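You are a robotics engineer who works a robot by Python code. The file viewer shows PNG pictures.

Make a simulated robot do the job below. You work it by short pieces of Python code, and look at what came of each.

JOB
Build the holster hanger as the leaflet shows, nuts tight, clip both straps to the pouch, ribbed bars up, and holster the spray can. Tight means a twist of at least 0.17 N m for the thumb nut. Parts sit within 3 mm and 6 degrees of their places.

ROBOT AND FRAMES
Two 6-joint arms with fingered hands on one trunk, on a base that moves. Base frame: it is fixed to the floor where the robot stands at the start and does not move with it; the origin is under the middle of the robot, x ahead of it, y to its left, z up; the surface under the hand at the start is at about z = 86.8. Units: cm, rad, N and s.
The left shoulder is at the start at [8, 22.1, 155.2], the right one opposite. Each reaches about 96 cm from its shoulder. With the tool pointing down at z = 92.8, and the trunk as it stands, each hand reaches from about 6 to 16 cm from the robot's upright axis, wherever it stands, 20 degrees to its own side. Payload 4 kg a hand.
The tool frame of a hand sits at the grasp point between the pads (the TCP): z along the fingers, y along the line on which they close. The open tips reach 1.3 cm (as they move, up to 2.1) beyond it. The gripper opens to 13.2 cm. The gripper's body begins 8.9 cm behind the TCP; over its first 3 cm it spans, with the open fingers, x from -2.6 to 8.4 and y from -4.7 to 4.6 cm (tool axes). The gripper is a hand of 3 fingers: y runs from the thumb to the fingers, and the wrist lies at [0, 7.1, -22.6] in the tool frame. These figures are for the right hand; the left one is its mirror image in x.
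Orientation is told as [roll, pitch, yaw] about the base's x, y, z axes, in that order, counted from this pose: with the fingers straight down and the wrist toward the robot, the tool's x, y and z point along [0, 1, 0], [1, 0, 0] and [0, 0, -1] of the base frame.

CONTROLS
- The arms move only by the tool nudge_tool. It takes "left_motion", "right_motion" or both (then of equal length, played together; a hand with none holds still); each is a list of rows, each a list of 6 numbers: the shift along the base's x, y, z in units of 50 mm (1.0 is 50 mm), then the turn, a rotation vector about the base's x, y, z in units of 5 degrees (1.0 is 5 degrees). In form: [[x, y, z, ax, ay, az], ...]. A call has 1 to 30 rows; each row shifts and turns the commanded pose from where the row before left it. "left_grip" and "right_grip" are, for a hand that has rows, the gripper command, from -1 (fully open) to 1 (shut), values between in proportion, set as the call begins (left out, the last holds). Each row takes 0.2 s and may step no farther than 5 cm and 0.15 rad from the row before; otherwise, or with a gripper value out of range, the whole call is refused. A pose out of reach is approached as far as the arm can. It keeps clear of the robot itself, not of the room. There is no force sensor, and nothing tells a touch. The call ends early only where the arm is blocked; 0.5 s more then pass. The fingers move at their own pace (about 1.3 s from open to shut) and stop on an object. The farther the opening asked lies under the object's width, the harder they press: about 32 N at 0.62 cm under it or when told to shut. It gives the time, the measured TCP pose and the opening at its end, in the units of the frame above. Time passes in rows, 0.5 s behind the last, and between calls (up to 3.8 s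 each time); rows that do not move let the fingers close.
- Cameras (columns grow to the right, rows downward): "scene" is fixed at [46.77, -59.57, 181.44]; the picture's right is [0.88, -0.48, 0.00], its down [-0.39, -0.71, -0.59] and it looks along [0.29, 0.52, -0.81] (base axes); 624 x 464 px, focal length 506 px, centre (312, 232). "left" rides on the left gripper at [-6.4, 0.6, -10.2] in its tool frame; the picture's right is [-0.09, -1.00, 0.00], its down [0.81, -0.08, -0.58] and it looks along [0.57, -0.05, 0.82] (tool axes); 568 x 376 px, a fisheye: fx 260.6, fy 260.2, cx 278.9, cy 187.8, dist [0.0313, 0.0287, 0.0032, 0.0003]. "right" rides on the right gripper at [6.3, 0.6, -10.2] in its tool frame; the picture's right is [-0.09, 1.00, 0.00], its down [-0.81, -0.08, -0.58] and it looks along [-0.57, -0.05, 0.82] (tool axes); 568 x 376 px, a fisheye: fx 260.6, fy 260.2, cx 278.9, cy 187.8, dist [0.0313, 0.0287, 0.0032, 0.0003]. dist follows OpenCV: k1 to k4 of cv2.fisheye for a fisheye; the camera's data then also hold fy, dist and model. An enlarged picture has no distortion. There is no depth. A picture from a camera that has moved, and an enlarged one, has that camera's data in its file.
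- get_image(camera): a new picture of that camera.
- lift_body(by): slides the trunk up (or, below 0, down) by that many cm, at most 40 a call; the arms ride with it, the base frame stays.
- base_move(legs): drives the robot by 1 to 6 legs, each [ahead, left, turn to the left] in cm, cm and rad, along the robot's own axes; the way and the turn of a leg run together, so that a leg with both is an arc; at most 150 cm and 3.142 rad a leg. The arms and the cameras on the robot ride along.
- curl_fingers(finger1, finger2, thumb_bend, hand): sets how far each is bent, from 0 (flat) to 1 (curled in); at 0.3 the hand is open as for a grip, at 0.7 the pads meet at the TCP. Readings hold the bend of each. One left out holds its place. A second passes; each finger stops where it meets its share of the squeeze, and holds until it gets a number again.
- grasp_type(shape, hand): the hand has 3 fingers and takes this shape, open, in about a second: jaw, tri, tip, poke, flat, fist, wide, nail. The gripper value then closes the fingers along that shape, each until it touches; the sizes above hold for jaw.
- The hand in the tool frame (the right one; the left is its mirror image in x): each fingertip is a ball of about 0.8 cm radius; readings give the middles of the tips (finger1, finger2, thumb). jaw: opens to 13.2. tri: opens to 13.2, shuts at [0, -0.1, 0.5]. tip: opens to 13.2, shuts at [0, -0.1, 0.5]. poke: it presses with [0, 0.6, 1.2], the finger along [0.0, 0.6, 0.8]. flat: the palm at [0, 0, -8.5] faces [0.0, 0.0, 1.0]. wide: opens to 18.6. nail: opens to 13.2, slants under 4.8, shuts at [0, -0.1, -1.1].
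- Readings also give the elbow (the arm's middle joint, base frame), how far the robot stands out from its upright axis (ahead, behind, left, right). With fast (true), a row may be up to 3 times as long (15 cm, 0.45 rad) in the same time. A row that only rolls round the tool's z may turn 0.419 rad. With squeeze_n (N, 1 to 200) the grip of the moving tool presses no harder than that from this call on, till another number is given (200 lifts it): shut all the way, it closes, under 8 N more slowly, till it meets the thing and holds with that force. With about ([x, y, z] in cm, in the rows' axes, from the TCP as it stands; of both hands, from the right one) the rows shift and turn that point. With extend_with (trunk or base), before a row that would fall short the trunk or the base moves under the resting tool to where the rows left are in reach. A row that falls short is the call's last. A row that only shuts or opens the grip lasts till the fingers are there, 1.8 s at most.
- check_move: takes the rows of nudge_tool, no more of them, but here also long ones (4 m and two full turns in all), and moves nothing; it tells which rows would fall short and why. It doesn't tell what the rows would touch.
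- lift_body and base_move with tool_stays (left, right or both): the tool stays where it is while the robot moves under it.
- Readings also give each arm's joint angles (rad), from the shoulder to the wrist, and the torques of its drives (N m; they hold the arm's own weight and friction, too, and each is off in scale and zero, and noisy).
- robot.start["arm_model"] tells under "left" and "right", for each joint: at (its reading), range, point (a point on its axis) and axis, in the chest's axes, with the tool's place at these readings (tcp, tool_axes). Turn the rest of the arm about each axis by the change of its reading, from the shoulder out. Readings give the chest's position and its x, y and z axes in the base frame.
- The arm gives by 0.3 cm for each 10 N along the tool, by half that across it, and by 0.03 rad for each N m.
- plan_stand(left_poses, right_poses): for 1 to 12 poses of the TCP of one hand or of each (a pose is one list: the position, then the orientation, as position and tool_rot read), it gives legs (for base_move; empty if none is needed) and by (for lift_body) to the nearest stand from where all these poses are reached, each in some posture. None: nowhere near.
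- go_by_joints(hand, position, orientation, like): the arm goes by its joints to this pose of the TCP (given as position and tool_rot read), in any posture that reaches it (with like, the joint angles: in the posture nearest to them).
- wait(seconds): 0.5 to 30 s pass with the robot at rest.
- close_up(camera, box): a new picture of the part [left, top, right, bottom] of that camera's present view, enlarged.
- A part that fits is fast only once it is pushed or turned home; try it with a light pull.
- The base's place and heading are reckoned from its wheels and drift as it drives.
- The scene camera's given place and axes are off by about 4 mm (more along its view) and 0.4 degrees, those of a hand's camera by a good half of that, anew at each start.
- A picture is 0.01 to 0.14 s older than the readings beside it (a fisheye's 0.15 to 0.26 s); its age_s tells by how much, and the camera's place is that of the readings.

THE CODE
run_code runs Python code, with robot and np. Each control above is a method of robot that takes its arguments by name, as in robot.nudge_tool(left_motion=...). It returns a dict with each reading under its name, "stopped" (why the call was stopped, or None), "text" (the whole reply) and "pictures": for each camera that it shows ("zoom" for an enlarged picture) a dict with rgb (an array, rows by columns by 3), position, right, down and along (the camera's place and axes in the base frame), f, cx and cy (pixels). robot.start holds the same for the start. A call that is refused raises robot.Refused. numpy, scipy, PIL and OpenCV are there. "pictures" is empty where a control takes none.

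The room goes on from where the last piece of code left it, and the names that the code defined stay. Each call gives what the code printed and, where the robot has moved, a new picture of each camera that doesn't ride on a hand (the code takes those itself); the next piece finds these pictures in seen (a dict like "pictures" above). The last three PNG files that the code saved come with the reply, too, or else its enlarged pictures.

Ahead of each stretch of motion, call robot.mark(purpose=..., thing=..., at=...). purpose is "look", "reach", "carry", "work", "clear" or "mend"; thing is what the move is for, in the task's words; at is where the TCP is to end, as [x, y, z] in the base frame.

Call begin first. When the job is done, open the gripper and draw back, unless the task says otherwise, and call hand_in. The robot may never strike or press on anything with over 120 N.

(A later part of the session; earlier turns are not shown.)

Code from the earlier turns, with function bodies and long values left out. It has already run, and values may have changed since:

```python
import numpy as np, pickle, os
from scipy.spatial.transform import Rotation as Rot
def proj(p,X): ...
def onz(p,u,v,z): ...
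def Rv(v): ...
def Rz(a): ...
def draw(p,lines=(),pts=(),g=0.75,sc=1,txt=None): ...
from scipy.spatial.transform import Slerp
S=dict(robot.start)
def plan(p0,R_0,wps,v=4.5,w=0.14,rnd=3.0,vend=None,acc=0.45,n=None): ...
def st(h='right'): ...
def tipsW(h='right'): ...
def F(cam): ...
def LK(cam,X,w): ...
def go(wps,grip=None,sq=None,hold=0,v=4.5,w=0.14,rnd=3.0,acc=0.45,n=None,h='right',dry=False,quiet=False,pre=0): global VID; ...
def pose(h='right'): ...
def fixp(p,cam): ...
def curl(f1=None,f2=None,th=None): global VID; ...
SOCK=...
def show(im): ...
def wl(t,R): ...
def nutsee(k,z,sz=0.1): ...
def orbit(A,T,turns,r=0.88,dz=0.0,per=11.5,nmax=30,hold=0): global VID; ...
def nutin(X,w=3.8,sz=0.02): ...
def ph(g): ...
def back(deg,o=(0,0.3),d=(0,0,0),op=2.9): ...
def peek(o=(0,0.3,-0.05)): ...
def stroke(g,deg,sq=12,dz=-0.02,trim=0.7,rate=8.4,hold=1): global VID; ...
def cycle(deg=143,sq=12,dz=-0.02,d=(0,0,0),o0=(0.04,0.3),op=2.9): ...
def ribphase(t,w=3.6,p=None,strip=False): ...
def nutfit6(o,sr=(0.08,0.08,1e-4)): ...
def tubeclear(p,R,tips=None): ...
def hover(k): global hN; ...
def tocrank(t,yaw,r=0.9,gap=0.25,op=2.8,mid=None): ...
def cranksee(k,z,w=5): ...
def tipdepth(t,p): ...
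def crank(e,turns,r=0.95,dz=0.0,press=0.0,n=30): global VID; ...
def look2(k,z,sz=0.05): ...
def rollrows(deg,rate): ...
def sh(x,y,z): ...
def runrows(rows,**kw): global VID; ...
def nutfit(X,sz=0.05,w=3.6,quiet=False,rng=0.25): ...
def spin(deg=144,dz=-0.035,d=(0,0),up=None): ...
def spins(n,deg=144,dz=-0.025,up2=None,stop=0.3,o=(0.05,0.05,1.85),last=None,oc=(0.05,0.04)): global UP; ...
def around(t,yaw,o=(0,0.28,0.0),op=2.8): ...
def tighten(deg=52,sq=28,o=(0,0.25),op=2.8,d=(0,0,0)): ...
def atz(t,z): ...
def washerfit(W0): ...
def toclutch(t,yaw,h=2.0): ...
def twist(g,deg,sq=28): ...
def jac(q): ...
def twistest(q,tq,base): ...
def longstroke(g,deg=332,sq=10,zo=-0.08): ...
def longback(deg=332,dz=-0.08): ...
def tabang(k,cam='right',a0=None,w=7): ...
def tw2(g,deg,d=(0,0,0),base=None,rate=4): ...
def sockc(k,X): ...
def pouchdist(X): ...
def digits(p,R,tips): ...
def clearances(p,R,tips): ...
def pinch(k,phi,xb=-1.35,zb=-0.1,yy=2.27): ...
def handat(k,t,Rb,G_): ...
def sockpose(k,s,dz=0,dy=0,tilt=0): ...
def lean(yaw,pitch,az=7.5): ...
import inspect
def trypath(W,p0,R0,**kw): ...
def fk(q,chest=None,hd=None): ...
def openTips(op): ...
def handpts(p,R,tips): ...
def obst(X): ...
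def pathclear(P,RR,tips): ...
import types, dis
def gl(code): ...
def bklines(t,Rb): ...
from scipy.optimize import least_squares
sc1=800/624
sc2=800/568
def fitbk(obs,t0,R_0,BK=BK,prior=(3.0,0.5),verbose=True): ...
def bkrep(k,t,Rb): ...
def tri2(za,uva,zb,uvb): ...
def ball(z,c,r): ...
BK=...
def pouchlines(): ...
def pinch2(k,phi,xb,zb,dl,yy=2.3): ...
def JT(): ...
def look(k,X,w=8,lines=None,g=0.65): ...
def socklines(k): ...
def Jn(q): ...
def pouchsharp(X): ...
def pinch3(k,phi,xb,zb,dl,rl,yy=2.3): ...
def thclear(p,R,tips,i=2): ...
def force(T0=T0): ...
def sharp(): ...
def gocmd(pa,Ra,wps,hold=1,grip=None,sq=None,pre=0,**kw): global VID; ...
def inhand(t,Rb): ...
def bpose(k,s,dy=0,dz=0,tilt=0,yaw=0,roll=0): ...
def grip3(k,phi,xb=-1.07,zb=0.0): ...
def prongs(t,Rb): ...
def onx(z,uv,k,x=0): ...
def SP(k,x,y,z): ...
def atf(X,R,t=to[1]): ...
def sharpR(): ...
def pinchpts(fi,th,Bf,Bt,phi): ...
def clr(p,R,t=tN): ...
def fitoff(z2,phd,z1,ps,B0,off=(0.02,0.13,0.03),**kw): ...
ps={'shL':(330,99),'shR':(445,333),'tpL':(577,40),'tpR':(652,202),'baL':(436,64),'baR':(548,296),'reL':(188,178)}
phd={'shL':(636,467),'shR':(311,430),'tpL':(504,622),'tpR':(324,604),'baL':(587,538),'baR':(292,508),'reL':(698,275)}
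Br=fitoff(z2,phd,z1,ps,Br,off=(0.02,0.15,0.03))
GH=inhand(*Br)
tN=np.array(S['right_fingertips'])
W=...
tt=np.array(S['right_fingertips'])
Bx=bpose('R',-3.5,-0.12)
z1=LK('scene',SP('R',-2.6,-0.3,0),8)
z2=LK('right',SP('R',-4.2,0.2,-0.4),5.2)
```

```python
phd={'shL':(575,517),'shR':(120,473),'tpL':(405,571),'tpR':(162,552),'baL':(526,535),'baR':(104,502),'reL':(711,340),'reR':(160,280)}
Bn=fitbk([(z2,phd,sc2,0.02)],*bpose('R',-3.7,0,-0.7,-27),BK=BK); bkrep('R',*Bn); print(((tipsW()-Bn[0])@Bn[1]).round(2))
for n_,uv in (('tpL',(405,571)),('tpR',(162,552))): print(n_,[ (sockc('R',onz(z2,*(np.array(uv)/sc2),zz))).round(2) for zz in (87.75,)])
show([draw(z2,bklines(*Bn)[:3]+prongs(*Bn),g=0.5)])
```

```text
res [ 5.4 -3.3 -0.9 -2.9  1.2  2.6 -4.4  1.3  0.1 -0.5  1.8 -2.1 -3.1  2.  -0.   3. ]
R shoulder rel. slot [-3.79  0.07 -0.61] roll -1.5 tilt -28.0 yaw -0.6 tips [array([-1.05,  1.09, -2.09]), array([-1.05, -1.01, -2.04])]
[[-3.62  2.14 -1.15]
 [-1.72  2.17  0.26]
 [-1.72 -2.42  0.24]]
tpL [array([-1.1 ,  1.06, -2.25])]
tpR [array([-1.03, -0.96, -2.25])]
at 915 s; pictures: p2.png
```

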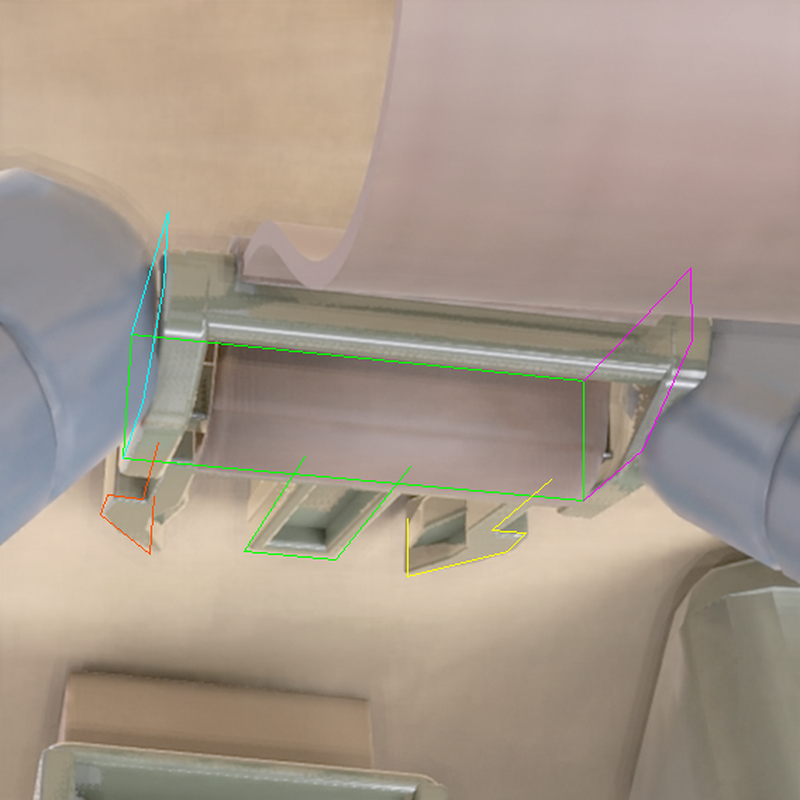

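```python
names=[n for n,v in globals().items() if not n.startswith('_') and not isinstance(v,types.ModuleType)]
print([n for n in names if isinstance(globals()[n],types.FunctionType)])
print([n for n in names if 'nail' in n.lower() or n.upper()==n and len(n)>1])
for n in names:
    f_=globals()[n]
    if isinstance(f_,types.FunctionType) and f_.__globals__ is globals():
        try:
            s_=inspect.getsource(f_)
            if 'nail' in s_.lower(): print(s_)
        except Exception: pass
import linecache
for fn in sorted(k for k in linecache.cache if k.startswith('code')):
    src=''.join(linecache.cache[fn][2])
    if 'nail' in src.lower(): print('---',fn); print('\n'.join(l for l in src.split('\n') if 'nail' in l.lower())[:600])
```

```text
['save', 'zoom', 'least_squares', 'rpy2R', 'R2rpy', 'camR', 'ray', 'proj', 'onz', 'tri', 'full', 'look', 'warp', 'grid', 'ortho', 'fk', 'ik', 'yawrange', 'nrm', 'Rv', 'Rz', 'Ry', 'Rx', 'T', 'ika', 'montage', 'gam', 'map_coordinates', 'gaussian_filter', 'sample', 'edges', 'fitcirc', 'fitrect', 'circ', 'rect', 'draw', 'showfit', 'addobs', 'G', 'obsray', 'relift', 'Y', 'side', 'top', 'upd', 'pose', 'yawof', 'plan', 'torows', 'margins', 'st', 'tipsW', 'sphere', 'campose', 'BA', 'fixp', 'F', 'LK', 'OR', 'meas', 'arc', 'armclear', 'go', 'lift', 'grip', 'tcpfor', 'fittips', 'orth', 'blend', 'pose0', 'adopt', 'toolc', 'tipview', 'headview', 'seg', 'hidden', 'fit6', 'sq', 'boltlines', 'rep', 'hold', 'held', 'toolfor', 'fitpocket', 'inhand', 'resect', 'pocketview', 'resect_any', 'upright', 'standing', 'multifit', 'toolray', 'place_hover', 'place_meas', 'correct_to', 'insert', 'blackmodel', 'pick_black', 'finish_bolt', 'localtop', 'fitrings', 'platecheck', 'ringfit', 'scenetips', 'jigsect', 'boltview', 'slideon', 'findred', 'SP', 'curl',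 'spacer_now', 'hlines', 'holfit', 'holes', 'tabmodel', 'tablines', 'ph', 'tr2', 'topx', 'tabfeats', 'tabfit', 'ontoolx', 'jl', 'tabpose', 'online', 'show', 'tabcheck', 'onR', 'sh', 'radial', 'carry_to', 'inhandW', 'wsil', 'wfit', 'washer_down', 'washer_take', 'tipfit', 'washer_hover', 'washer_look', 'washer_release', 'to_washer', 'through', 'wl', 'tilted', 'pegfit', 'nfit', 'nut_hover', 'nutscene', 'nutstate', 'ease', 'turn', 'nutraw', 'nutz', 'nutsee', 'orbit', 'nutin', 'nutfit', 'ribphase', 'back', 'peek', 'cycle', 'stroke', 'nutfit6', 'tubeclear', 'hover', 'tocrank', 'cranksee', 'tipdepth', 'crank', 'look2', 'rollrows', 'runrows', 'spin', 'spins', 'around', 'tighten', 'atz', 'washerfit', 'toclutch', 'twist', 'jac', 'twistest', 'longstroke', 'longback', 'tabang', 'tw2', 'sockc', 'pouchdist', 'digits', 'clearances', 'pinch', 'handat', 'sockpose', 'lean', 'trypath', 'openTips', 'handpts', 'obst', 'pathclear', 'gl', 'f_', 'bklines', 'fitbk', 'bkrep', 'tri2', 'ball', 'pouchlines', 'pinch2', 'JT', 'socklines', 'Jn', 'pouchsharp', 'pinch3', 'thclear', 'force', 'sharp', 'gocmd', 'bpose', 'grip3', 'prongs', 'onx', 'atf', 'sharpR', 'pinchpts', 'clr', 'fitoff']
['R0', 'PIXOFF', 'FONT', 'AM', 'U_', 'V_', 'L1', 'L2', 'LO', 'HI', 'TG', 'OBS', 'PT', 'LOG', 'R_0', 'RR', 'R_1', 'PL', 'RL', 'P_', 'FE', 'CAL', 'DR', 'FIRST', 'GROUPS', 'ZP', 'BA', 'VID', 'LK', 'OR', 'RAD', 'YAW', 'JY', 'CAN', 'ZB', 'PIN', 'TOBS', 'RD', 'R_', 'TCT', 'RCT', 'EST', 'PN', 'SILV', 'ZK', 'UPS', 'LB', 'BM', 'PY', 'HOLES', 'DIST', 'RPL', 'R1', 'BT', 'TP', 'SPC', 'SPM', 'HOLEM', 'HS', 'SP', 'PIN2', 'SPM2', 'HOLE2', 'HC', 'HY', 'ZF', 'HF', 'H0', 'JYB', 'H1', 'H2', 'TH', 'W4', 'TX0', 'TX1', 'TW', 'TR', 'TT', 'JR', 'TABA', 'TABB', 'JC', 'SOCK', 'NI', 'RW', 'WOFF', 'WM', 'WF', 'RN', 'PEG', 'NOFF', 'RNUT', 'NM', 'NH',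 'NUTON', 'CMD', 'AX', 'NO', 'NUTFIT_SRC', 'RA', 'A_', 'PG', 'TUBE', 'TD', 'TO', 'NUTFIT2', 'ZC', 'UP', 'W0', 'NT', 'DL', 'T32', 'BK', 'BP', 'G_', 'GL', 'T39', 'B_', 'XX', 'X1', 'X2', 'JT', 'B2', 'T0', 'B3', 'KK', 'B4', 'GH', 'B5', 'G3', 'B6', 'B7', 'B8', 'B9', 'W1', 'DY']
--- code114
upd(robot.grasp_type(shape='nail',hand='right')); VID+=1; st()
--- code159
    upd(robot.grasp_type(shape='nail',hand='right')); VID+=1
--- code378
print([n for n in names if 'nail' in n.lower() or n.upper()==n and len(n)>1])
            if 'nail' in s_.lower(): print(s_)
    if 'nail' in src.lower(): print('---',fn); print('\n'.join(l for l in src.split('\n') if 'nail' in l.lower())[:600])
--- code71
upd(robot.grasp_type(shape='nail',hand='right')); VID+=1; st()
at 915 s; pictures: none, as the robot has not moved
```

```python
AX=Rz(SOCK['R'][1]); tN=np.array(S['right_fingertips'])
def pivot():
    tw=tipsW(); return sockc('R',(tw[1]+tw[2])/2)+[0,0,0.475]
def topiv(x,y,z,R=None):
    R=pose()[1] if R is None else R; tt=np.array(S['right_fingertips']); return SP('R',x,y,z)-R@((tt[1]+tt[2])/2),R
print(pivot())
W=[topiv(-5.1,-0.15,3.4),topiv(-3.2,-0.2,4.4)]
print([clr(*w,tN) for w in W])
robot.mark(purpose='mend',thing='strap buckle',at=W[-1][0].tolist())
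go(W,v=0.9,rnd=0.8,hold=1); st(); print(pivot())
z2=LK('right',SP('R',-1.2,0,2.2),9); z1=LK('scene',SP('R',-1.2,-0.3,1.5),10)
show([draw(z1,g=0.55),draw(z2,g=0.5)])
```

```text
[-5.189 -0.033  0.418]
[[np.float64(5.48), np.float64(3.23), np.float64(5.97)], [np.float64(3.8), np.float64(1.93), np.float64(5.34)]]
rows 9 margin 0.91 can 31.9 every row is in reach
t=916.9 at [ 77.481 -45.177  94.237] err [-0.008 -0.033 -0.019] rot err [ 0.01  0.01 -0.02] yaw 92.3 open 3.59 chest z 153.38
t=916.9 [ 77.481 -45.177  94.237] rpy [-9.22  0.   92.42] open 3.59 tips [[1.14, 3.59, 0.55], [-1.16, 3.04, 0.57], [-0.01, -1.4, 0.29]] bend [0.53, 0.57, 0.66] chest [14.71, 10.85, 153.38]
[-3.201 -0.234  4.381]
at 917 s; pictures: scene, p3.png
```

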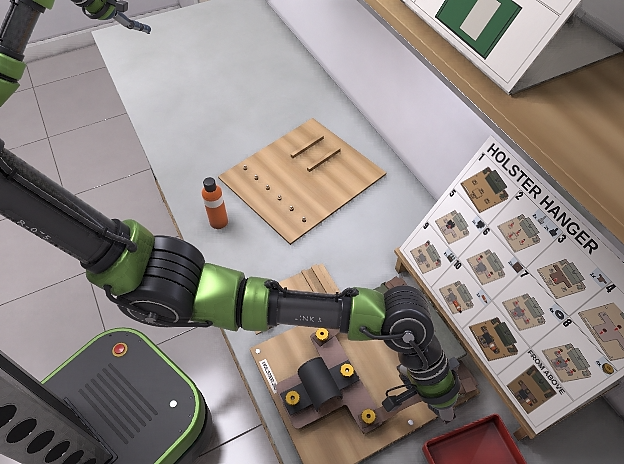

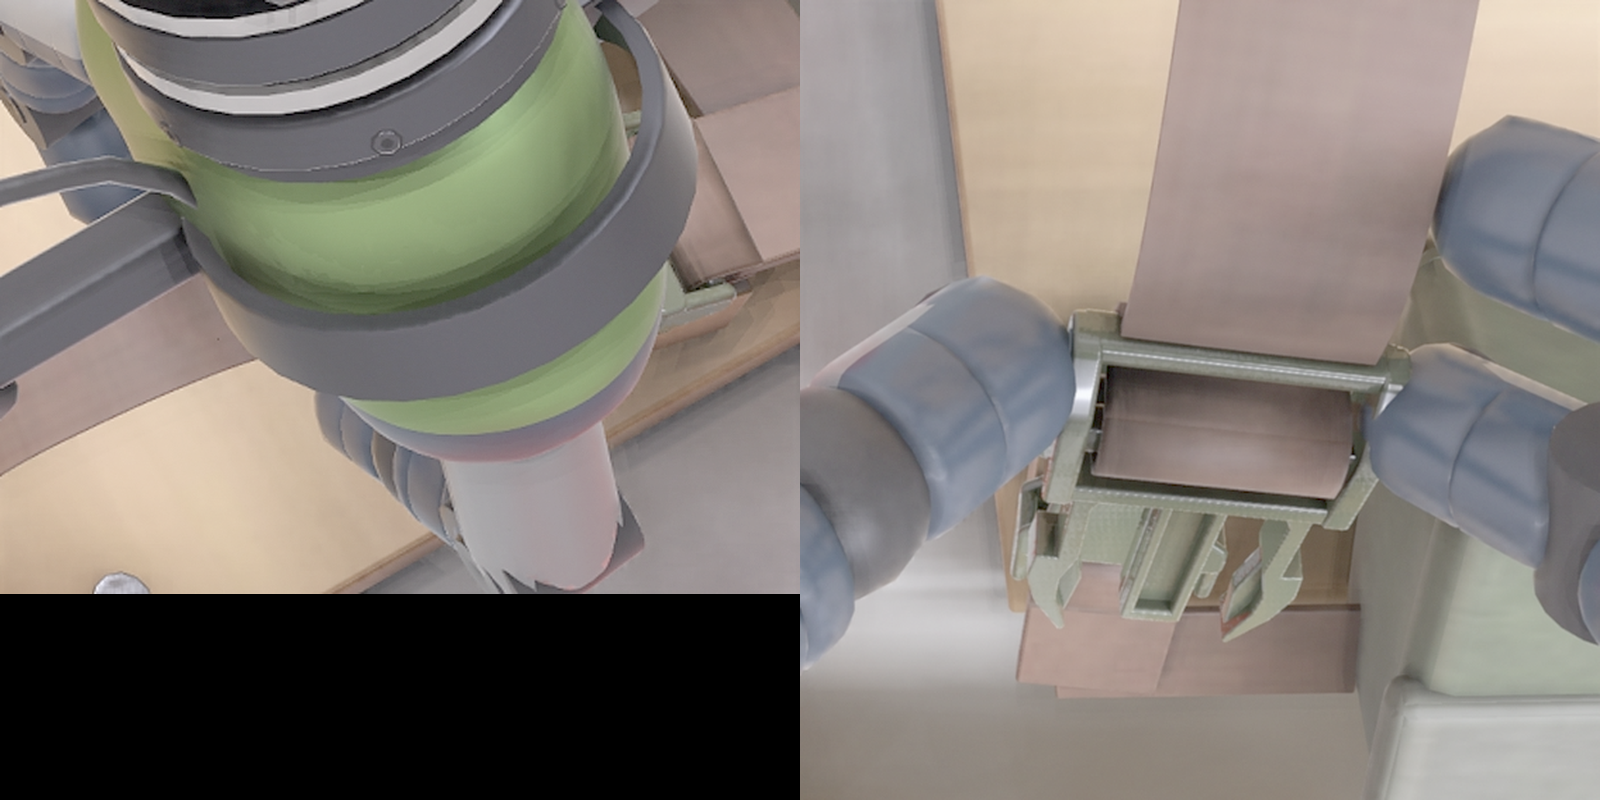

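```python
phd={'shL':(546,530),'shR':(246,500),'tpL':(424,641),'tpR':(261,628),'baL':(501,578),'baR':(231,557),'reL':(610,368),'reR':(270,330)}
def fitpiv(z2,phd,B0,w=0.06,PV=(-1.70,0.12,0.25)):
    tw=tipsW(); pv=(tw[1]+tw[2])/2
    def rs(x):
        Rb=Rv(x[3:6])@B0[1]; t=B0[0]+x[:3]; o=[]
        for k,uv in phd.items():
            X=t+Rb@BK[k]; o+=list((proj(z2,X)[0]-np.array(uv)/sc2)*np.linalg.norm(X-z2['position'])/z2['f']/0.02)
        return np.r_[o,((pv-t)@Rb-[PV[0],-PV[1],PV[2]])/[w*2,w*4,w*2]]
    s_=least_squares(rs,np.zeros(6)); print('res',s_.fun.round(1)); B=(B0[0]+s_.x[:3],Rv(s_.x[3:6])@B0[1]); bkrep('R',*B); print('pads',((tipsW()[1:]-B[0])@B[1]).round(2).tolist()); return B
Bn=fitpiv(z2,phd,bpose('R',-1.5,0,4.0,-10))
```

```text
res [-0.1 -1.7 -2.  -0.5  1.2  0.7 -2.2  0.7  1.4 -0.2  1.2 -1.3 -0.7  1.   1.3  1.3  0.5 -0.1  0.3]
R shoulder rel. slot [-1.62 -0.13  3.85] roll -1.6 tilt -8.7 yaw -0.7 tips [array([1.45, 0.88, 3.35]), array([ 1.44, -1.21,  3.41])]
pads [[-1.66, 2.16, 0.3], [-1.63, -2.43, 0.27]]
at 917 s; pictures: none, as the robot has not moved
```

```python
p,R=pose(); Rq=Rv(AX[:,1]*np.radians(9))@R; print(Rq[:,2]@AX)
W=[topiv(-3.55,-0.12,1.0,Rv(AX[:,1]*np.radians(5))@R),topiv(-4.05,-0.05,-1.12,Rq)]
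print([(clr(*w,tN),clearances(*w,tN)) for w in W])
robot.mark(purpose='carry',thing='strap buckle',at=W[-1][0].tolist())
T0=JT(); go(W,v=[1.0,0.6],w=0.05,rnd=0.8,hold=1); st(); print(pivot(),JT())
z2=LK('right',SP('R',-1.9,0,-0.2),7); zm=LK('right',SP('R',-0.1,0,0.3),3.8)
show([draw(z2,g=0.5),draw(zm,g=0.45)])
```

```text
[-0.001  0.04  -0.999]
[([np.float64(3.98), np.float64(1.69), np.float64(5.17)], 'pouch [np.float64(4.04), np.float64(1.76), np.float64(5.52)] board 2.16 cam z 99.2'), ([np.float64(4.46), np.float64(2.13), np.float64(5.31)], 'pouch [np.float64(4.47), np.float64(2.14), np.float64(5.67)] board 0.19 cam z 97.7')]
rows 10 margin 0.62 can 32.4 every row is in reach
t=919.2 at [ 76.821 -44.748  88.7  ] err [ 0.074  0.078 -0.097] rot err [ 0.24 -0.03 -0.05] yaw 92.1 open 3.81 chest z 153.38
t=919.2 [ 76.821 -44.748  88.7  ] rpy [-0.52 -2.46 92.07] open 3.81 tips [[1.14, 3.59, 0.55], [-1.18, 2.7, 0.61], [0.01, -1.57, 0.35]] bend [0.53, 0.59, 0.66] chest [14.73, 10.84, 153.38]
[-3.93  -0.201 -1.274] [ 1.13 18.15  0.1   6.8  -0.19  0.01 -0.07]
at 919 s; pictures: scene, p4.png
```

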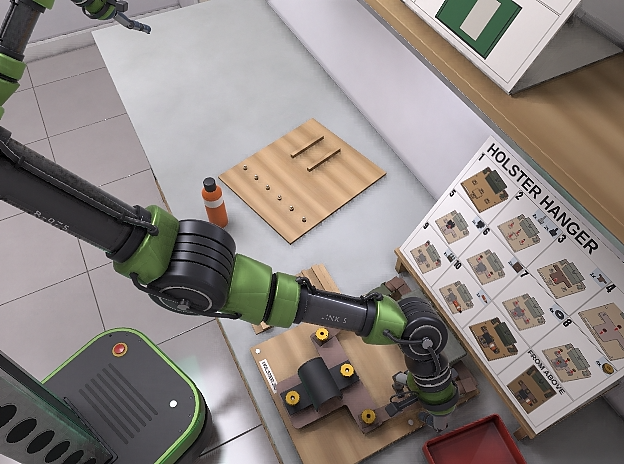

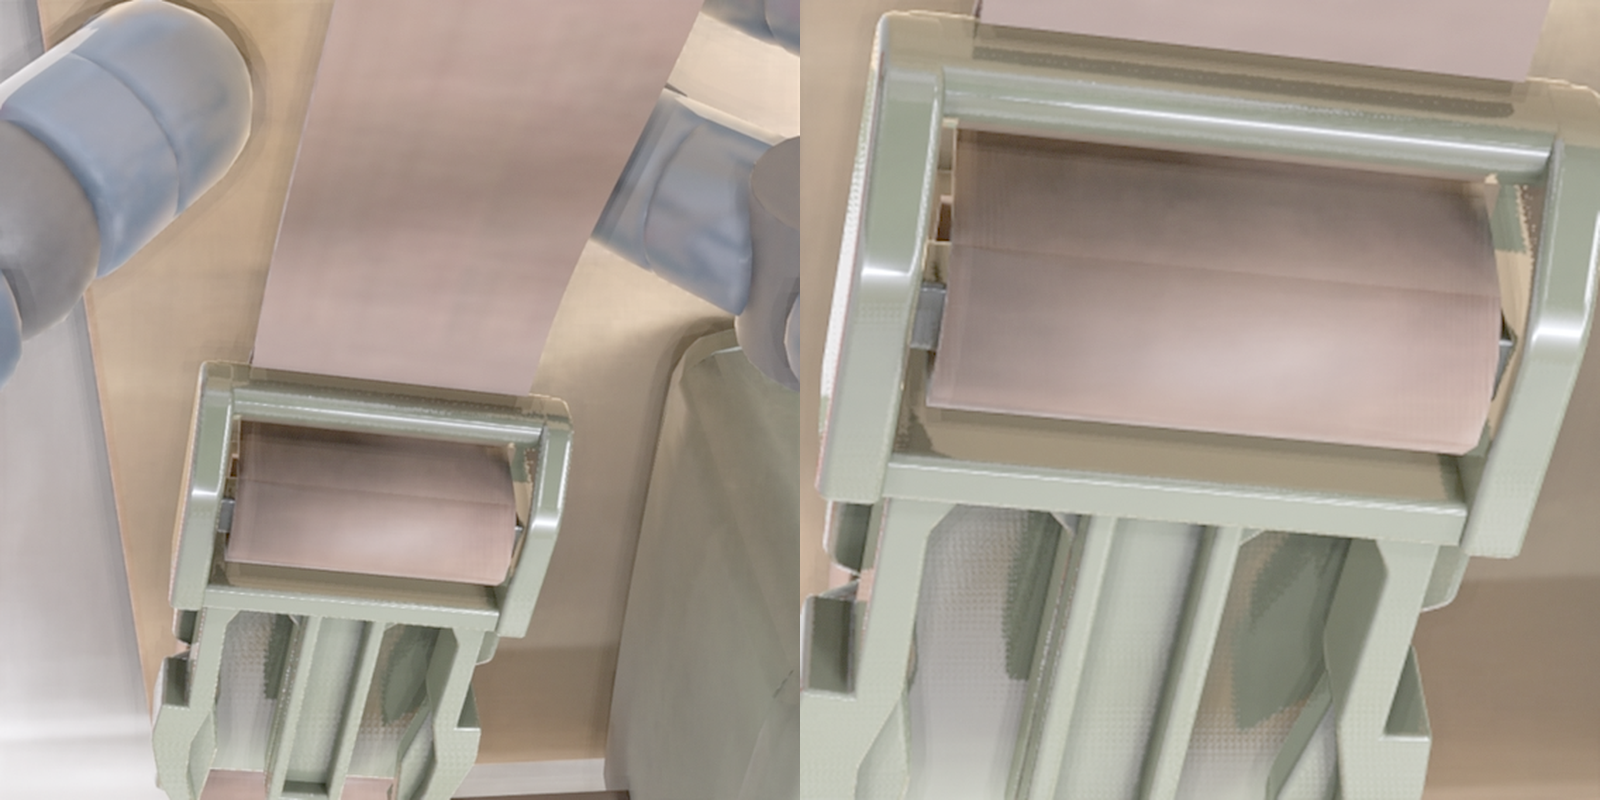

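```python
z2=LK('right',SP('R',0,0,0.8),8); z1=LK('scene',SP('R',-4,-0.3,0),18)
show([draw(z2,g=0.5),draw(fixp(F('right'),'right'),g=0.6)]); show(draw(z1,g=0.6,sc=1.4))
print([(sockc('R',t)+[0,0,0.475]).round(2) for t in tipsW()])
```

```text
[array([-6.36,  2.3 , -1.23]), array([-3.89,  2.02, -1.31]), array([-3.97, -2.42, -1.24])]
at 919 s; pictures: p5.png, p6.png
```

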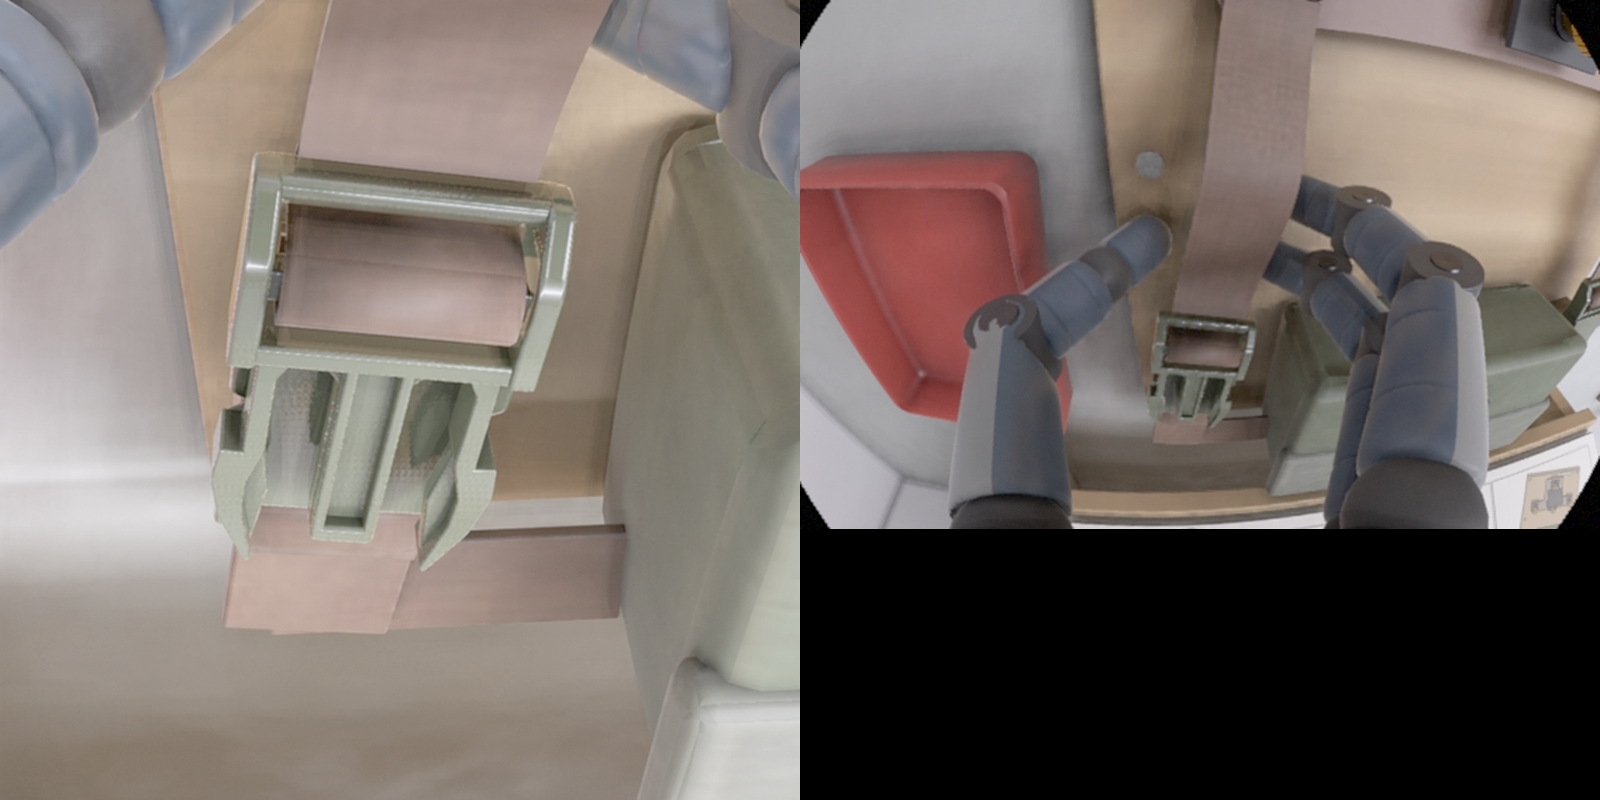

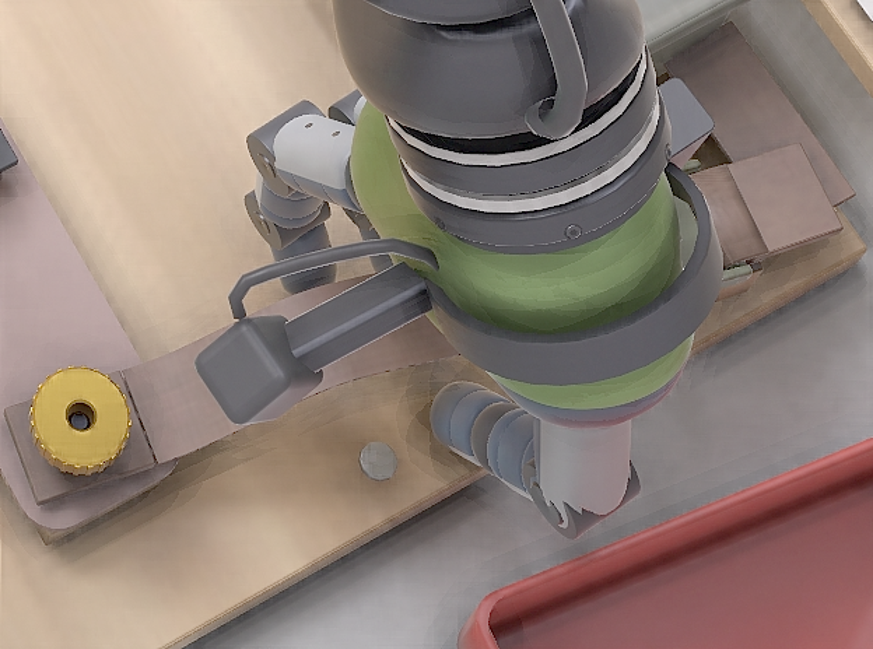

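```python
phd={'shL':(533,390),'shR':(226,365),'tpL':(424,571),'tpR':(248,559),'baL':(496,471),'baR':(217,452),'reL':(575,205),'reR':(253,170)}
Bn=fitbk([(z2,phd,sc2,0.02)],*bpose('R',-0.1,0,0.8,2),BK=BK); bkrep('R',*Bn)
o=z2['position']; k_=(SP('R',0,0,0.8)[2]-o[2])/(Bn[0][2]-o[2]); Bn=(o+(Bn[0]-o)*k_,Bn[1]); bkrep('R',*Bn)
tN=np.array([[1.14,3.59,0.55],[-1.18,2.7,0.6],[0.02,-2.77,0.4]])
for phi in (25,32,38):
  for off in (0,-0.3,-0.55):
    Bx=(Bn[0]+AX@[0,off,0],Rz(np.radians(off*6.5))@Bn[1])
    Gx=pinchpts(tN[1],[0.02,-2.15,0.45],[-1.55,2.42,0.0],[-1.45,-2.5,0.0],phi); p,R=handat('R',*Bx,Gx)
    sm=max(s for s in np.arange(-3,0.5,0.05) if clr(*handat('R',*bpose('R',s,-0.1-0.25),Gx),tN)[1]>0.0)
    print(phi,off,clr(p,R,tN),'cam',(p+R@[8.4,0.6,-9]).round(1),'smax %.2f'%sm,'cam z low',(handat('R',*bpose('R',-3.4),Gx)[0]+handat('R',*bpose('R',-3.4),Gx)[1]@[8.4,0.6,-9]).round(1))
```

```text
res [ 0.3  0.8  0.1  0.5  0.8 -0.2 -2.2  0.4  1.5 -0.3  0.4 -1.3 -1.5 -0.3  0.6  0.6]
R shoulder rel. slot [-0.17 -0.2   0.83] roll 0.2 tilt 9.7 yaw -1.0 tips [array([2.91, 0.79, 1.36]), array([ 2.87, -1.31,  1.35])]
R shoulder rel. slot [-0.12 -0.19  0.8 ] roll 0.2 tilt 9.7 yaw -1.0 tips [array([2.95, 0.8 , 1.33]), array([ 2.91, -1.3 ,  1.32])]
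25 0 [np.float64(1.7), np.float64(0.09), np.float64(5.64)] cam [ 66.9 -44.1  92.8] smax 0.10 cam z low [ 64.3 -43.6  94.4]
25 -0.3 [np.float64(1.67), np.float64(0.16), np.float64(5.89)] cam [ 66.8 -43.9  92.8] smax 0.10 cam z low [ 64.3 -43.6  94.4]
25 -0.55 [np.float64(1.65), np.float64(0.22), np.float64(6.11)] cam [ 66.8 -43.7  92.8] smax 0.10 cam z low [ 64.3 -43.6  94.4]
32 0 [np.float64(1.53), np.float64(0.11), np.float64(5.64)] cam [ 66.6 -44.   91.3] smax 0.15 cam z low [ 63.8 -43.5  92.9]
32 -0.3 [np.float64(1.5), np.float64(0.2), np.float64(5.89)] cam [ 66.6 -43.8  91.3] smax 0.15 cam z low [ 63.8 -43.5  92.9]
32 -0.55 [np.float64(1.49), np.float64(0.26), np.float64(6.11)] cam [ 66.6 -43.7  91.3] smax 0.15 cam z low [ 63.8 -43.5  92.9]
38 0 [np.float64(1.36), np.float64(0.12), np.float64(5.64)] cam [ 66.6 -44.   89.9] smax 0.20 cam z low [ 63.5 -43.4  91.6]
38 -0.3 [np.float64(1.34), np.float64(0.24), np.float64(5.89)] cam [ 66.6 -43.8  89.9] smax 0.20 cam z low [ 63.5 -43.4  91.6]
38 -0.55 [np.float64(1.33), np.float64(0.29), np.float64(6.11)] cam [ 66.5 -43.6  89.9] smax 0.20 cam z low [ 63.5 -43.4  91.6]
at 919 s; pictures: none, as the robot has not moved
```

```python
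Br=Bn
Gx=pinchpts(tN[1],[0.02,-2.15,0.45],[-1.55,2.58,0.0],[-1.45,-2.34,0.0],23); pg,Rg=handat('R',*Br,Gx); phv=pg-1.1*Rg[:,2]
robot.mark(purpose='mend',thing='strap buckle',at=pg.tolist())
curl(th=0.578); tN=np.array(S['right_fingertips'])
p,R=pose(); Rm=Slerp([0,1],Rot.from_matrix([R,Rg]))(0.45).as_matrix()
W=[(p+AX@[-0.1,0.45,1.6],Rm),(phv,Rg)]
P,RR=plan(p,R,W,v=1.0,w=0.12,rnd=0.8)
for p_,R_ in zip(P,RR.as_matrix()): print([(sockc('R',p_+R_@t)+[0,0,0.475]).round(1).tolist() for t in tN],clr(p_,R_,tN)[1])
go(W,v=1.0,w=0.12,rnd=0.8,hold=1); st()
z1=LK('scene',Br[0]+[-0.2,0,0],8); z2=LK('right',Br[0]+[-0.2,0,0],7.5)
show([draw(z1,g=0.6),draw(z2,g=0.55)])
```

```text
t=920.4 [ 76.792 -44.756  88.688] rpy [-0.4  -2.64 92.02] open 5.28 tips [[1.14, 3.59, 0.55], [-1.18, 2.7, 0.61], [0.04, -3.09, 0.36]] bend [0.53, 0.59, 0.57] chest [14.72, 10.84, 153.38]
[[-6.4, 2.3, -1.2], [-3.9, 2.0, -1.3], [-3.6, -3.9, -1.3]] 2.04
[[-6.4, 2.4, -1.1], [-3.9, 2.1, -1.1], [-3.6, -3.8, -1.1]] 2.05
[[-6.4, 2.5, -0.7], [-3.9, 2.2, -0.5], [-3.6, -3.7, -0.5]] 2.03
[[-6.2, 2.7, -0.3], [-3.8, 2.4, 0.2], [-3.5, -3.6, 0.2]] 1.86
[[-5.8, 2.7, -0.1], [-3.4, 2.4, 0.7], [-3.2, -3.5, 0.8]] 1.49
[[-5.1, 2.7, 0.0], [-2.8, 2.4, 1.1], [-2.7, -3.5, 1.2]] 0.98
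[[-4.6, 2.7, 0.1], [-2.4, 2.4, 1.3], [-2.2, -3.5, 1.5]] 0.6
[[-4.3, 2.7, 0.2], [-2.2, 2.4, 1.5], [-2.0, -3.5, 1.6]] 0.45
rows 8 margin 0.61 can 31.2 every row is in reach
t=922.3 at [ 78.354 -44.75   91.083] err [ 0.021 -0.048 -0.078] rot err [-0.2   0.31  0.08] yaw 90.5 open 5.27 chest z 153.38
t=922.3 [ 78.354 -44.75   91.083] rpy [-31.91   6.25  90.47] open 5.27 tips [[1.14, 3.59, 0.55], [-1.18, 2.7, 0.61], [0.04, -3.09, 0.36]] bend [0.53, 0.59, 0.57] chest [14.66, 10.87, 153.38]
at 922 s; pictures: scene, p7.png
```

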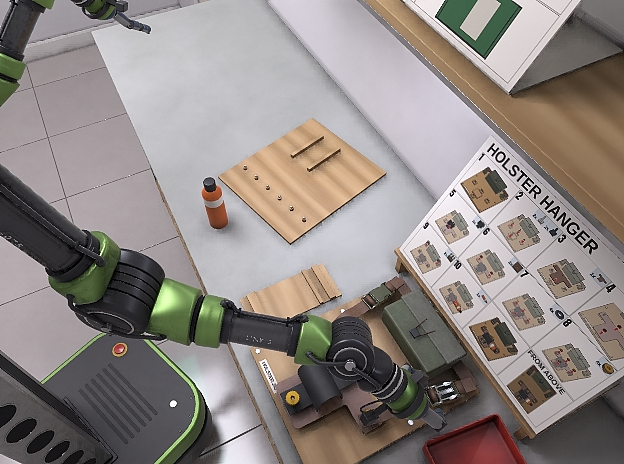

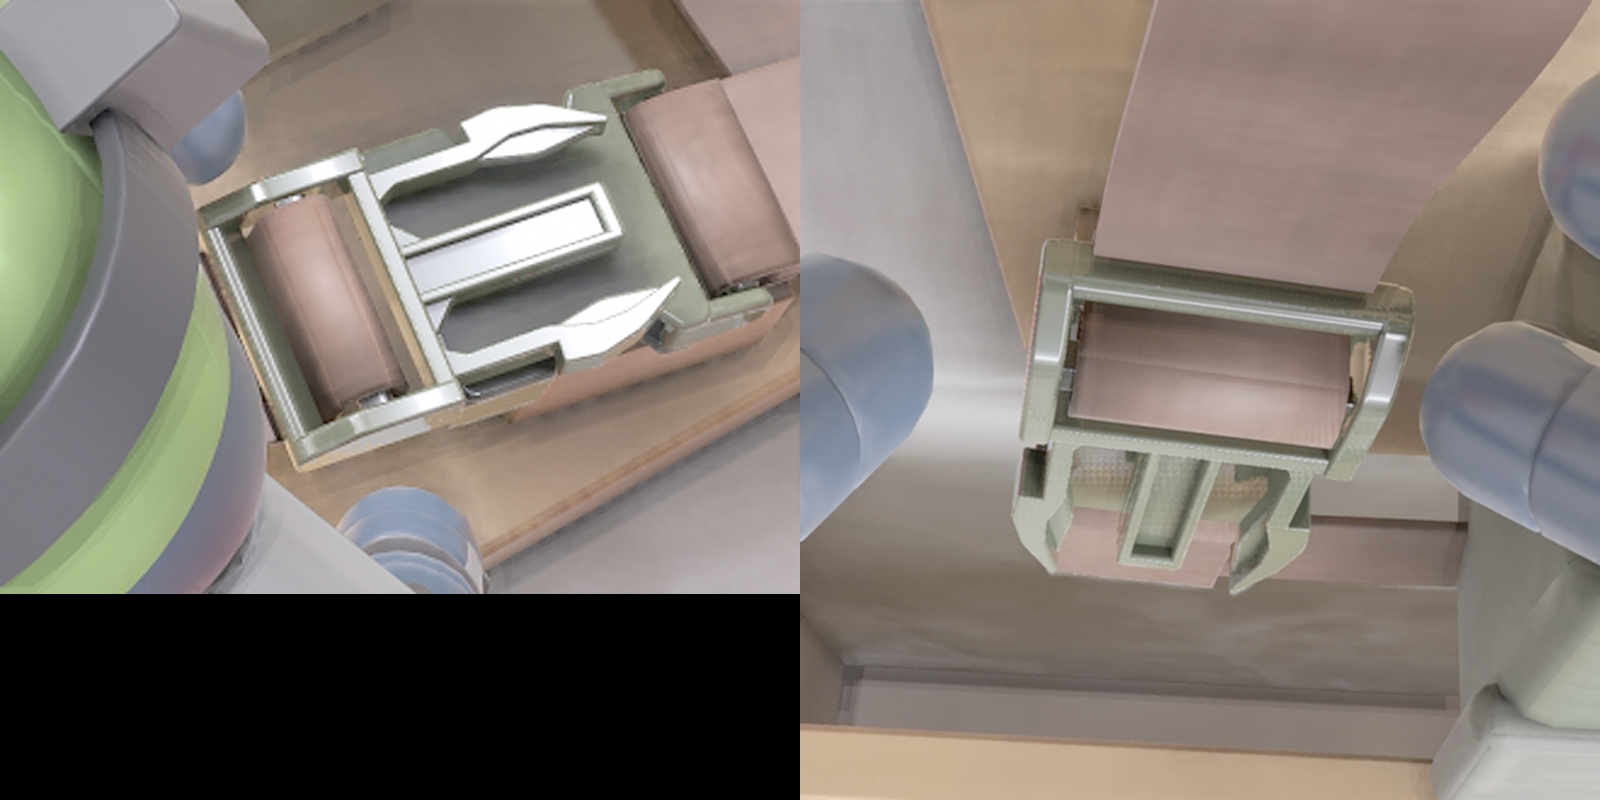

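```python
ps={'shL':(357,149),'shR':(458,396),'tpL':(606,119),'tpR':(678,279),'baL':(461,125),'baR':(568,360),'reL':(199,208),'reR':(294,460)}
phd={'shL':(552,480),'shR':(221,441),'tpL':(432,595),'tpR':(256,574),'baL':(510,531),'baR':(215,500),'reL':(613,305),'reR':(243,258)}
for k in ps:
    X1,X2=tri2(z1,np.array(ps[k])/sc1,z2,np.array(phd[k])/sc2); print(k,(sockc('R',X2)+[0,0,0.475]).round(2),np.round(X2-X1,2))
Br=fitoff(z2,phd,z1,ps,Br,off=(0.02,0.15,0.03)); bkrep('R',*Br); print(((tipsW()-Br[0])@Br[1]).round(2))
for xf,yf in ((-1.55,2.45),(-1.45,2.25),(-1.4,2.1)):
    Gx=pinchpts([-1.18,2.3,0.52],[0.02,-2.5,0.45],[xf+0.1,yf-0.38,0.0],[xf+0.15,yf-0.38-4.94,0.0],23); pg,Rg=handat('R',*Br,Gx)
    print(xf,yf,clr(pg,Rg,tN),((pg+tN@Rg.T-Br[0])@Br[1]).round(2).tolist(),(pg+Rg@[8.4,0.6,-9]).round(1))
```

```text
shL [-0.2   1.34  1.38] [-0.01 -0.14 -0.03]
shR [-0.42 -1.91  1.45] [-0.06 -0.19 -0.05]
tpL [2.8  0.67 1.77] [-0.02 -0.13 -0.03]
tpR [ 2.73 -1.37  1.76] [-0.02 -0.09 -0.02]
baL [1.14 1.22 1.48] [-0.01 -0.13 -0.03]
baR [ 1.05 -1.92  1.52] [-0.06 -0.18 -0.05]
reL [-2.09  1.41  0.4 ] [-0.01 -0.22 -0.04]
reR [-2.43 -1.89  0.58] [-0.09 -0.24 -0.07]
res [ 1.6 -2.1 -0.3 -0.5  0.7 -0.2 -4.9  1.9  2.1 -1.6  0.3 -1.   2.6  1.9  2.   2.  -0.8 -1.4  2.7  2.4  1.3 -2.2  2.2  0.5 -0.5 -2.6 -1.2  2.2 -2.8  2.1  1.6
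  2.6]
R shoulder rel. slot [-0.17 -0.29  0.91] roll -1.2 tilt 11.3 yaw -2.0 tips [array([2.9 , 0.66, 1.5 ]), array([ 2.82, -1.44,  1.55])]
[[-4.29  2.77  0.09]
 [-1.96  2.53  0.91]
 [-1.56 -3.38  0.91]]
-1.55 2.45 [np.float64(1.64), np.float64(0.03), np.float64(5.99)] [[-3.81, 2.74, -1.02], [-1.51, 2.46, -0.12], [-1.31, -3.46, 0.12]] [ 66.9 -43.5  93. ]
-1.45 2.25 [np.float64(1.61), np.float64(0.07), np.float64(6.18)] [[-3.71, 2.54, -1.02], [-1.41, 2.26, -0.12], [-1.21, -3.66, 0.12]] [ 67.  -43.7  93. ]
-1.4 2.1 [np.float64(1.63), np.float64(0.14), np.float64(6.33)] [[-3.66, 2.39, -1.02], [-1.36, 2.11, -0.12], [-1.16, -3.81, 0.12]] [ 67.  -43.9  93. ]
at 922 s; pictures: none, as the robot has not moved
```

```python
Gx=pinchpts([-1.18,2.3,0.56],[0.02,-2.5,0.45],[-1.42,1.95,-0.04],[-1.38,-2.99,-0.09],23); pg,Rg=handat('R',*Br,Gx)
print(clr(pg,Rg,tN),((pg+tN@Rg.T-Br[0])@Br[1]).round(2).tolist())
T0=JT(); go([(pg+Br[1]@[-0.2,0.2,0.12],Rg),(pg,Rg)],v=0.4,w=0.05,rnd=0.15,hold=1); st(); print((force(T0)[0]@AX).round(1))
z1=LK('scene',Br[0]+[-0.2,-0.2,0],8); z2=LK('right',Br[0]+[-0.2,-0.2,0],7.5)
show([draw(z1,g=0.6),draw(z2,g=0.55)])
```

```text
[np.float64(1.66), np.float64(0.09), np.float64(6.11)] [[-3.8, 2.63, -1.01], [-1.5, 2.34, -0.11], [-1.29, -3.58, 0.02]]
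rows 6 margin 0.87 can 31.0 every row is in reach
t=923.6 at [ 78.785 -44.919  90.37 ] err [-0.045  0.15   0.172] rot err [ 0.28 -0.18 -0.09] yaw 88.2 open 5.27 chest z 153.38
t=923.6 [ 78.785 -44.919  90.37 ] rpy [-33.69   7.28  88.24] open 5.27 tips [[1.14, 3.59, 0.55], [-1.18, 2.7, 0.61], [0.04, -3.09, 0.36]] bend [0.53, 0.59, 0.57] chest [14.66, 10.87, 153.38]
[-2.1  1.4  1. ]
at 924 s; pictures: scene, p8.png
```

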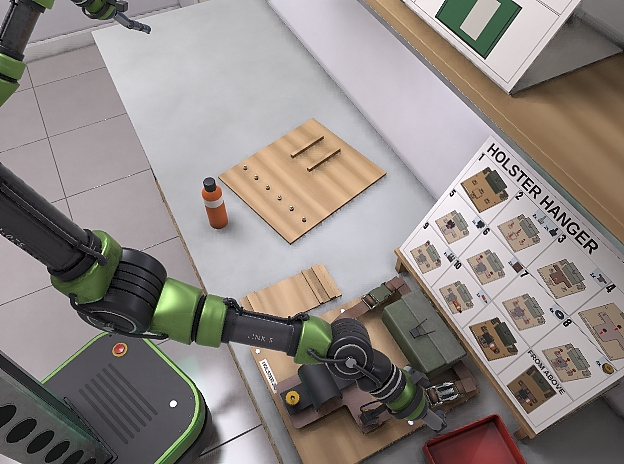

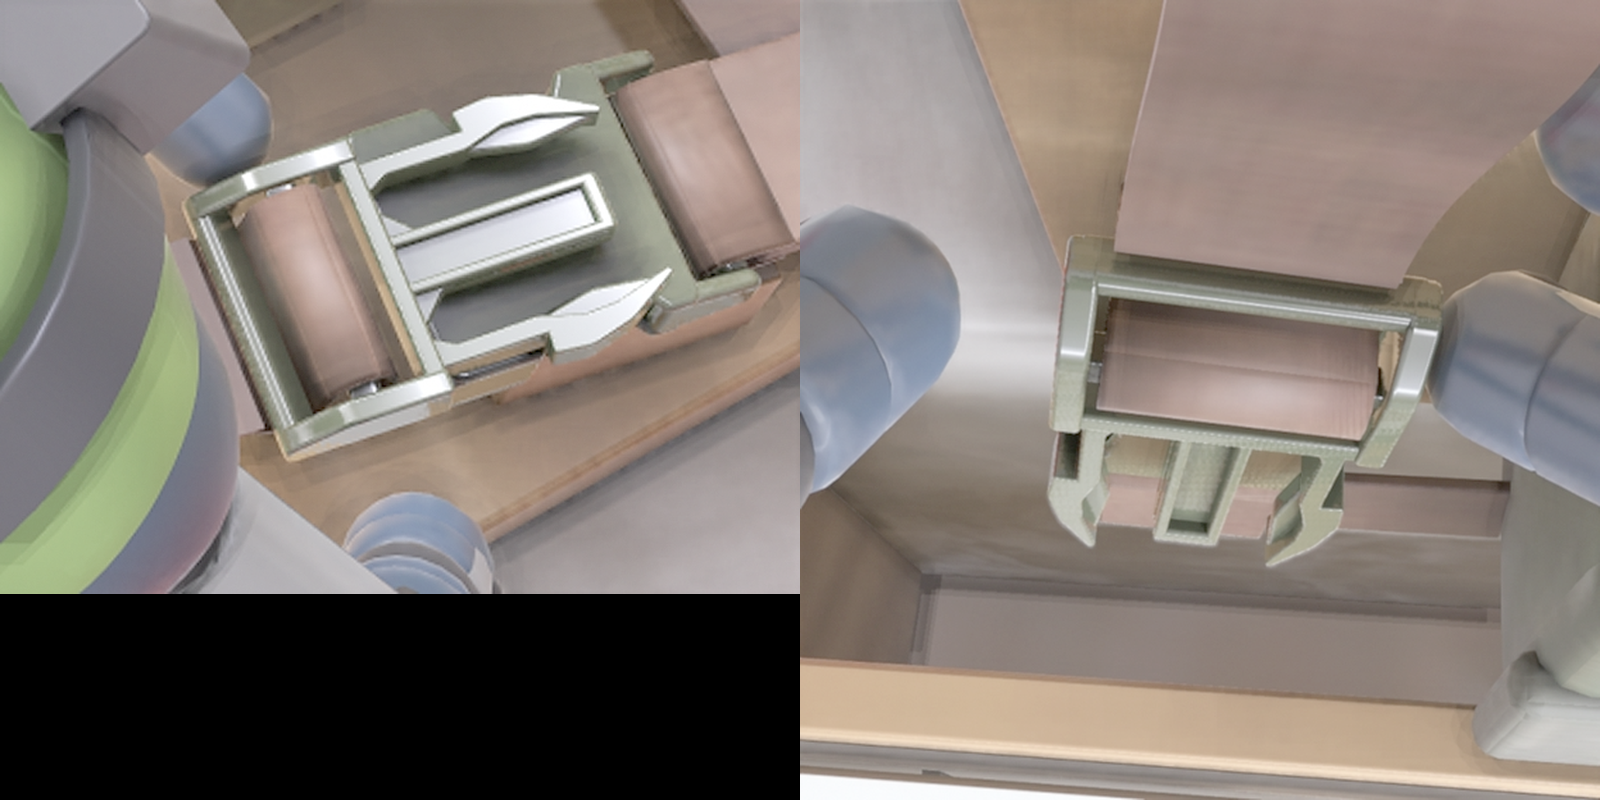

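```python
ps={'shL':(347,141),'shR':(448,387),'tpL':(598,108),'tpR':(670,268),'baL':(452,115),'baR':(558,352),'reL':(189,202),'reR':(285,452)}
phd={'shL':(581,468),'shR':(255,429),'tpL':(467,567),'tpR':(294,546),'baL':(541,511),'baR':(252,480),'reL':(641,303),'reR':(268,255)}
Br=fitoff(z2,phd,z1,ps,Br,off=(0.02,0.15,0.03)); bkrep('R',*Br); p,R=pose()
print(((tipsW()-Br[0])@Br[1]).round(2),'closed',((p+np.array([[-1.18,2.3,0.56],[0.02,-2.5,0.45]])@R.T-Br[0])@Br[1]).round(2),clr(p,R,tN))
```

```text
res [-0.5 -3.  -4.2 -1.8 -0.9 -0.6 -6.6  0.9  0.6 -1.9 -2.8 -2.  -0.4  0.5 -0.9  1.4 -1.4 -4.7  2.3  0.2 -0.3 -4.3  0.7 -1.2 -1.6 -5.1 -1.6 -0.8 -3.3 -2.2  0.7
 -0.1]
R shoulder rel. slot [-0.18 -0.34  0.9 ] roll -0.5 tilt 11.8 yaw -1.9 tips [array([2.89, 0.61, 1.52]), array([ 2.81, -1.49,  1.54])]
[[-3.82  2.82 -0.8 ]
 [-1.52  2.53  0.08]
 [-1.34 -3.39  0.27]] closed [[-1.44  2.14  0.16]
 [-1.42 -2.81  0.15]] [np.float64(1.69), np.float64(0.08), np.float64(5.98)]
at 924 s; pictures: none, as the robot has not moved
```

```python
p,R=pose(); go([(p+Br[1]@[0.04,-0.08,-0.19],R)],n=1); p,R=pose()
cl_=((p+np.array([[-1.18,2.3,0.56],[0.02,-2.5,0.45]])@R.T-Br[0])@Br[1]); print(cl_.round(2),clr(p,R,tN))
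if abs(cl_[:,2].mean()+0.06)<0.13:
    curl(f2=0.648,th=0.642); tt=np.array(S['right_fingertips']); print('separation',np.linalg.norm(tt[1]-tt[2]),JT())
z1=LK('scene',Br[0]+[-0.2,-0.4,0],8); z2=LK('right',Br[0]+[-0.2,-0.4,0],7.5)
show([draw(z1,g=0.6),draw(z2,g=0.55)])
```

```text
rows 1 margin 0.89 can 31.0 every row is in reach
t=924.1 at [ 78.756 -45.123  90.232] err [-0.084 -0.105  0.04 ] rot err [-0.01 -0.01  0.01] yaw 88.2 open 5.27 chest z 153.38
[[-1.45  1.93  0.02]
 [-1.43 -3.01  0.01]] [np.float64(1.73), np.float64(0.18), np.float64(6.18)]
t=925.3 [ 78.776 -45.158  90.203] rpy [-33.69   7.28  88.24] open 3.93 tips [[1.14, 3.59, 0.55], [-1.21, 2.52, 0.71], [0.0, -1.64, 0.41]] bend [0.53, 0.59, 0.65] chest [14.66, 10.86, 153.38]
separation 4.342775610136909 [ 0.36 13.23  0.11  6.81  0.01  0.83 -0.12]
at 925 s; pictures: scene, p9.png
```

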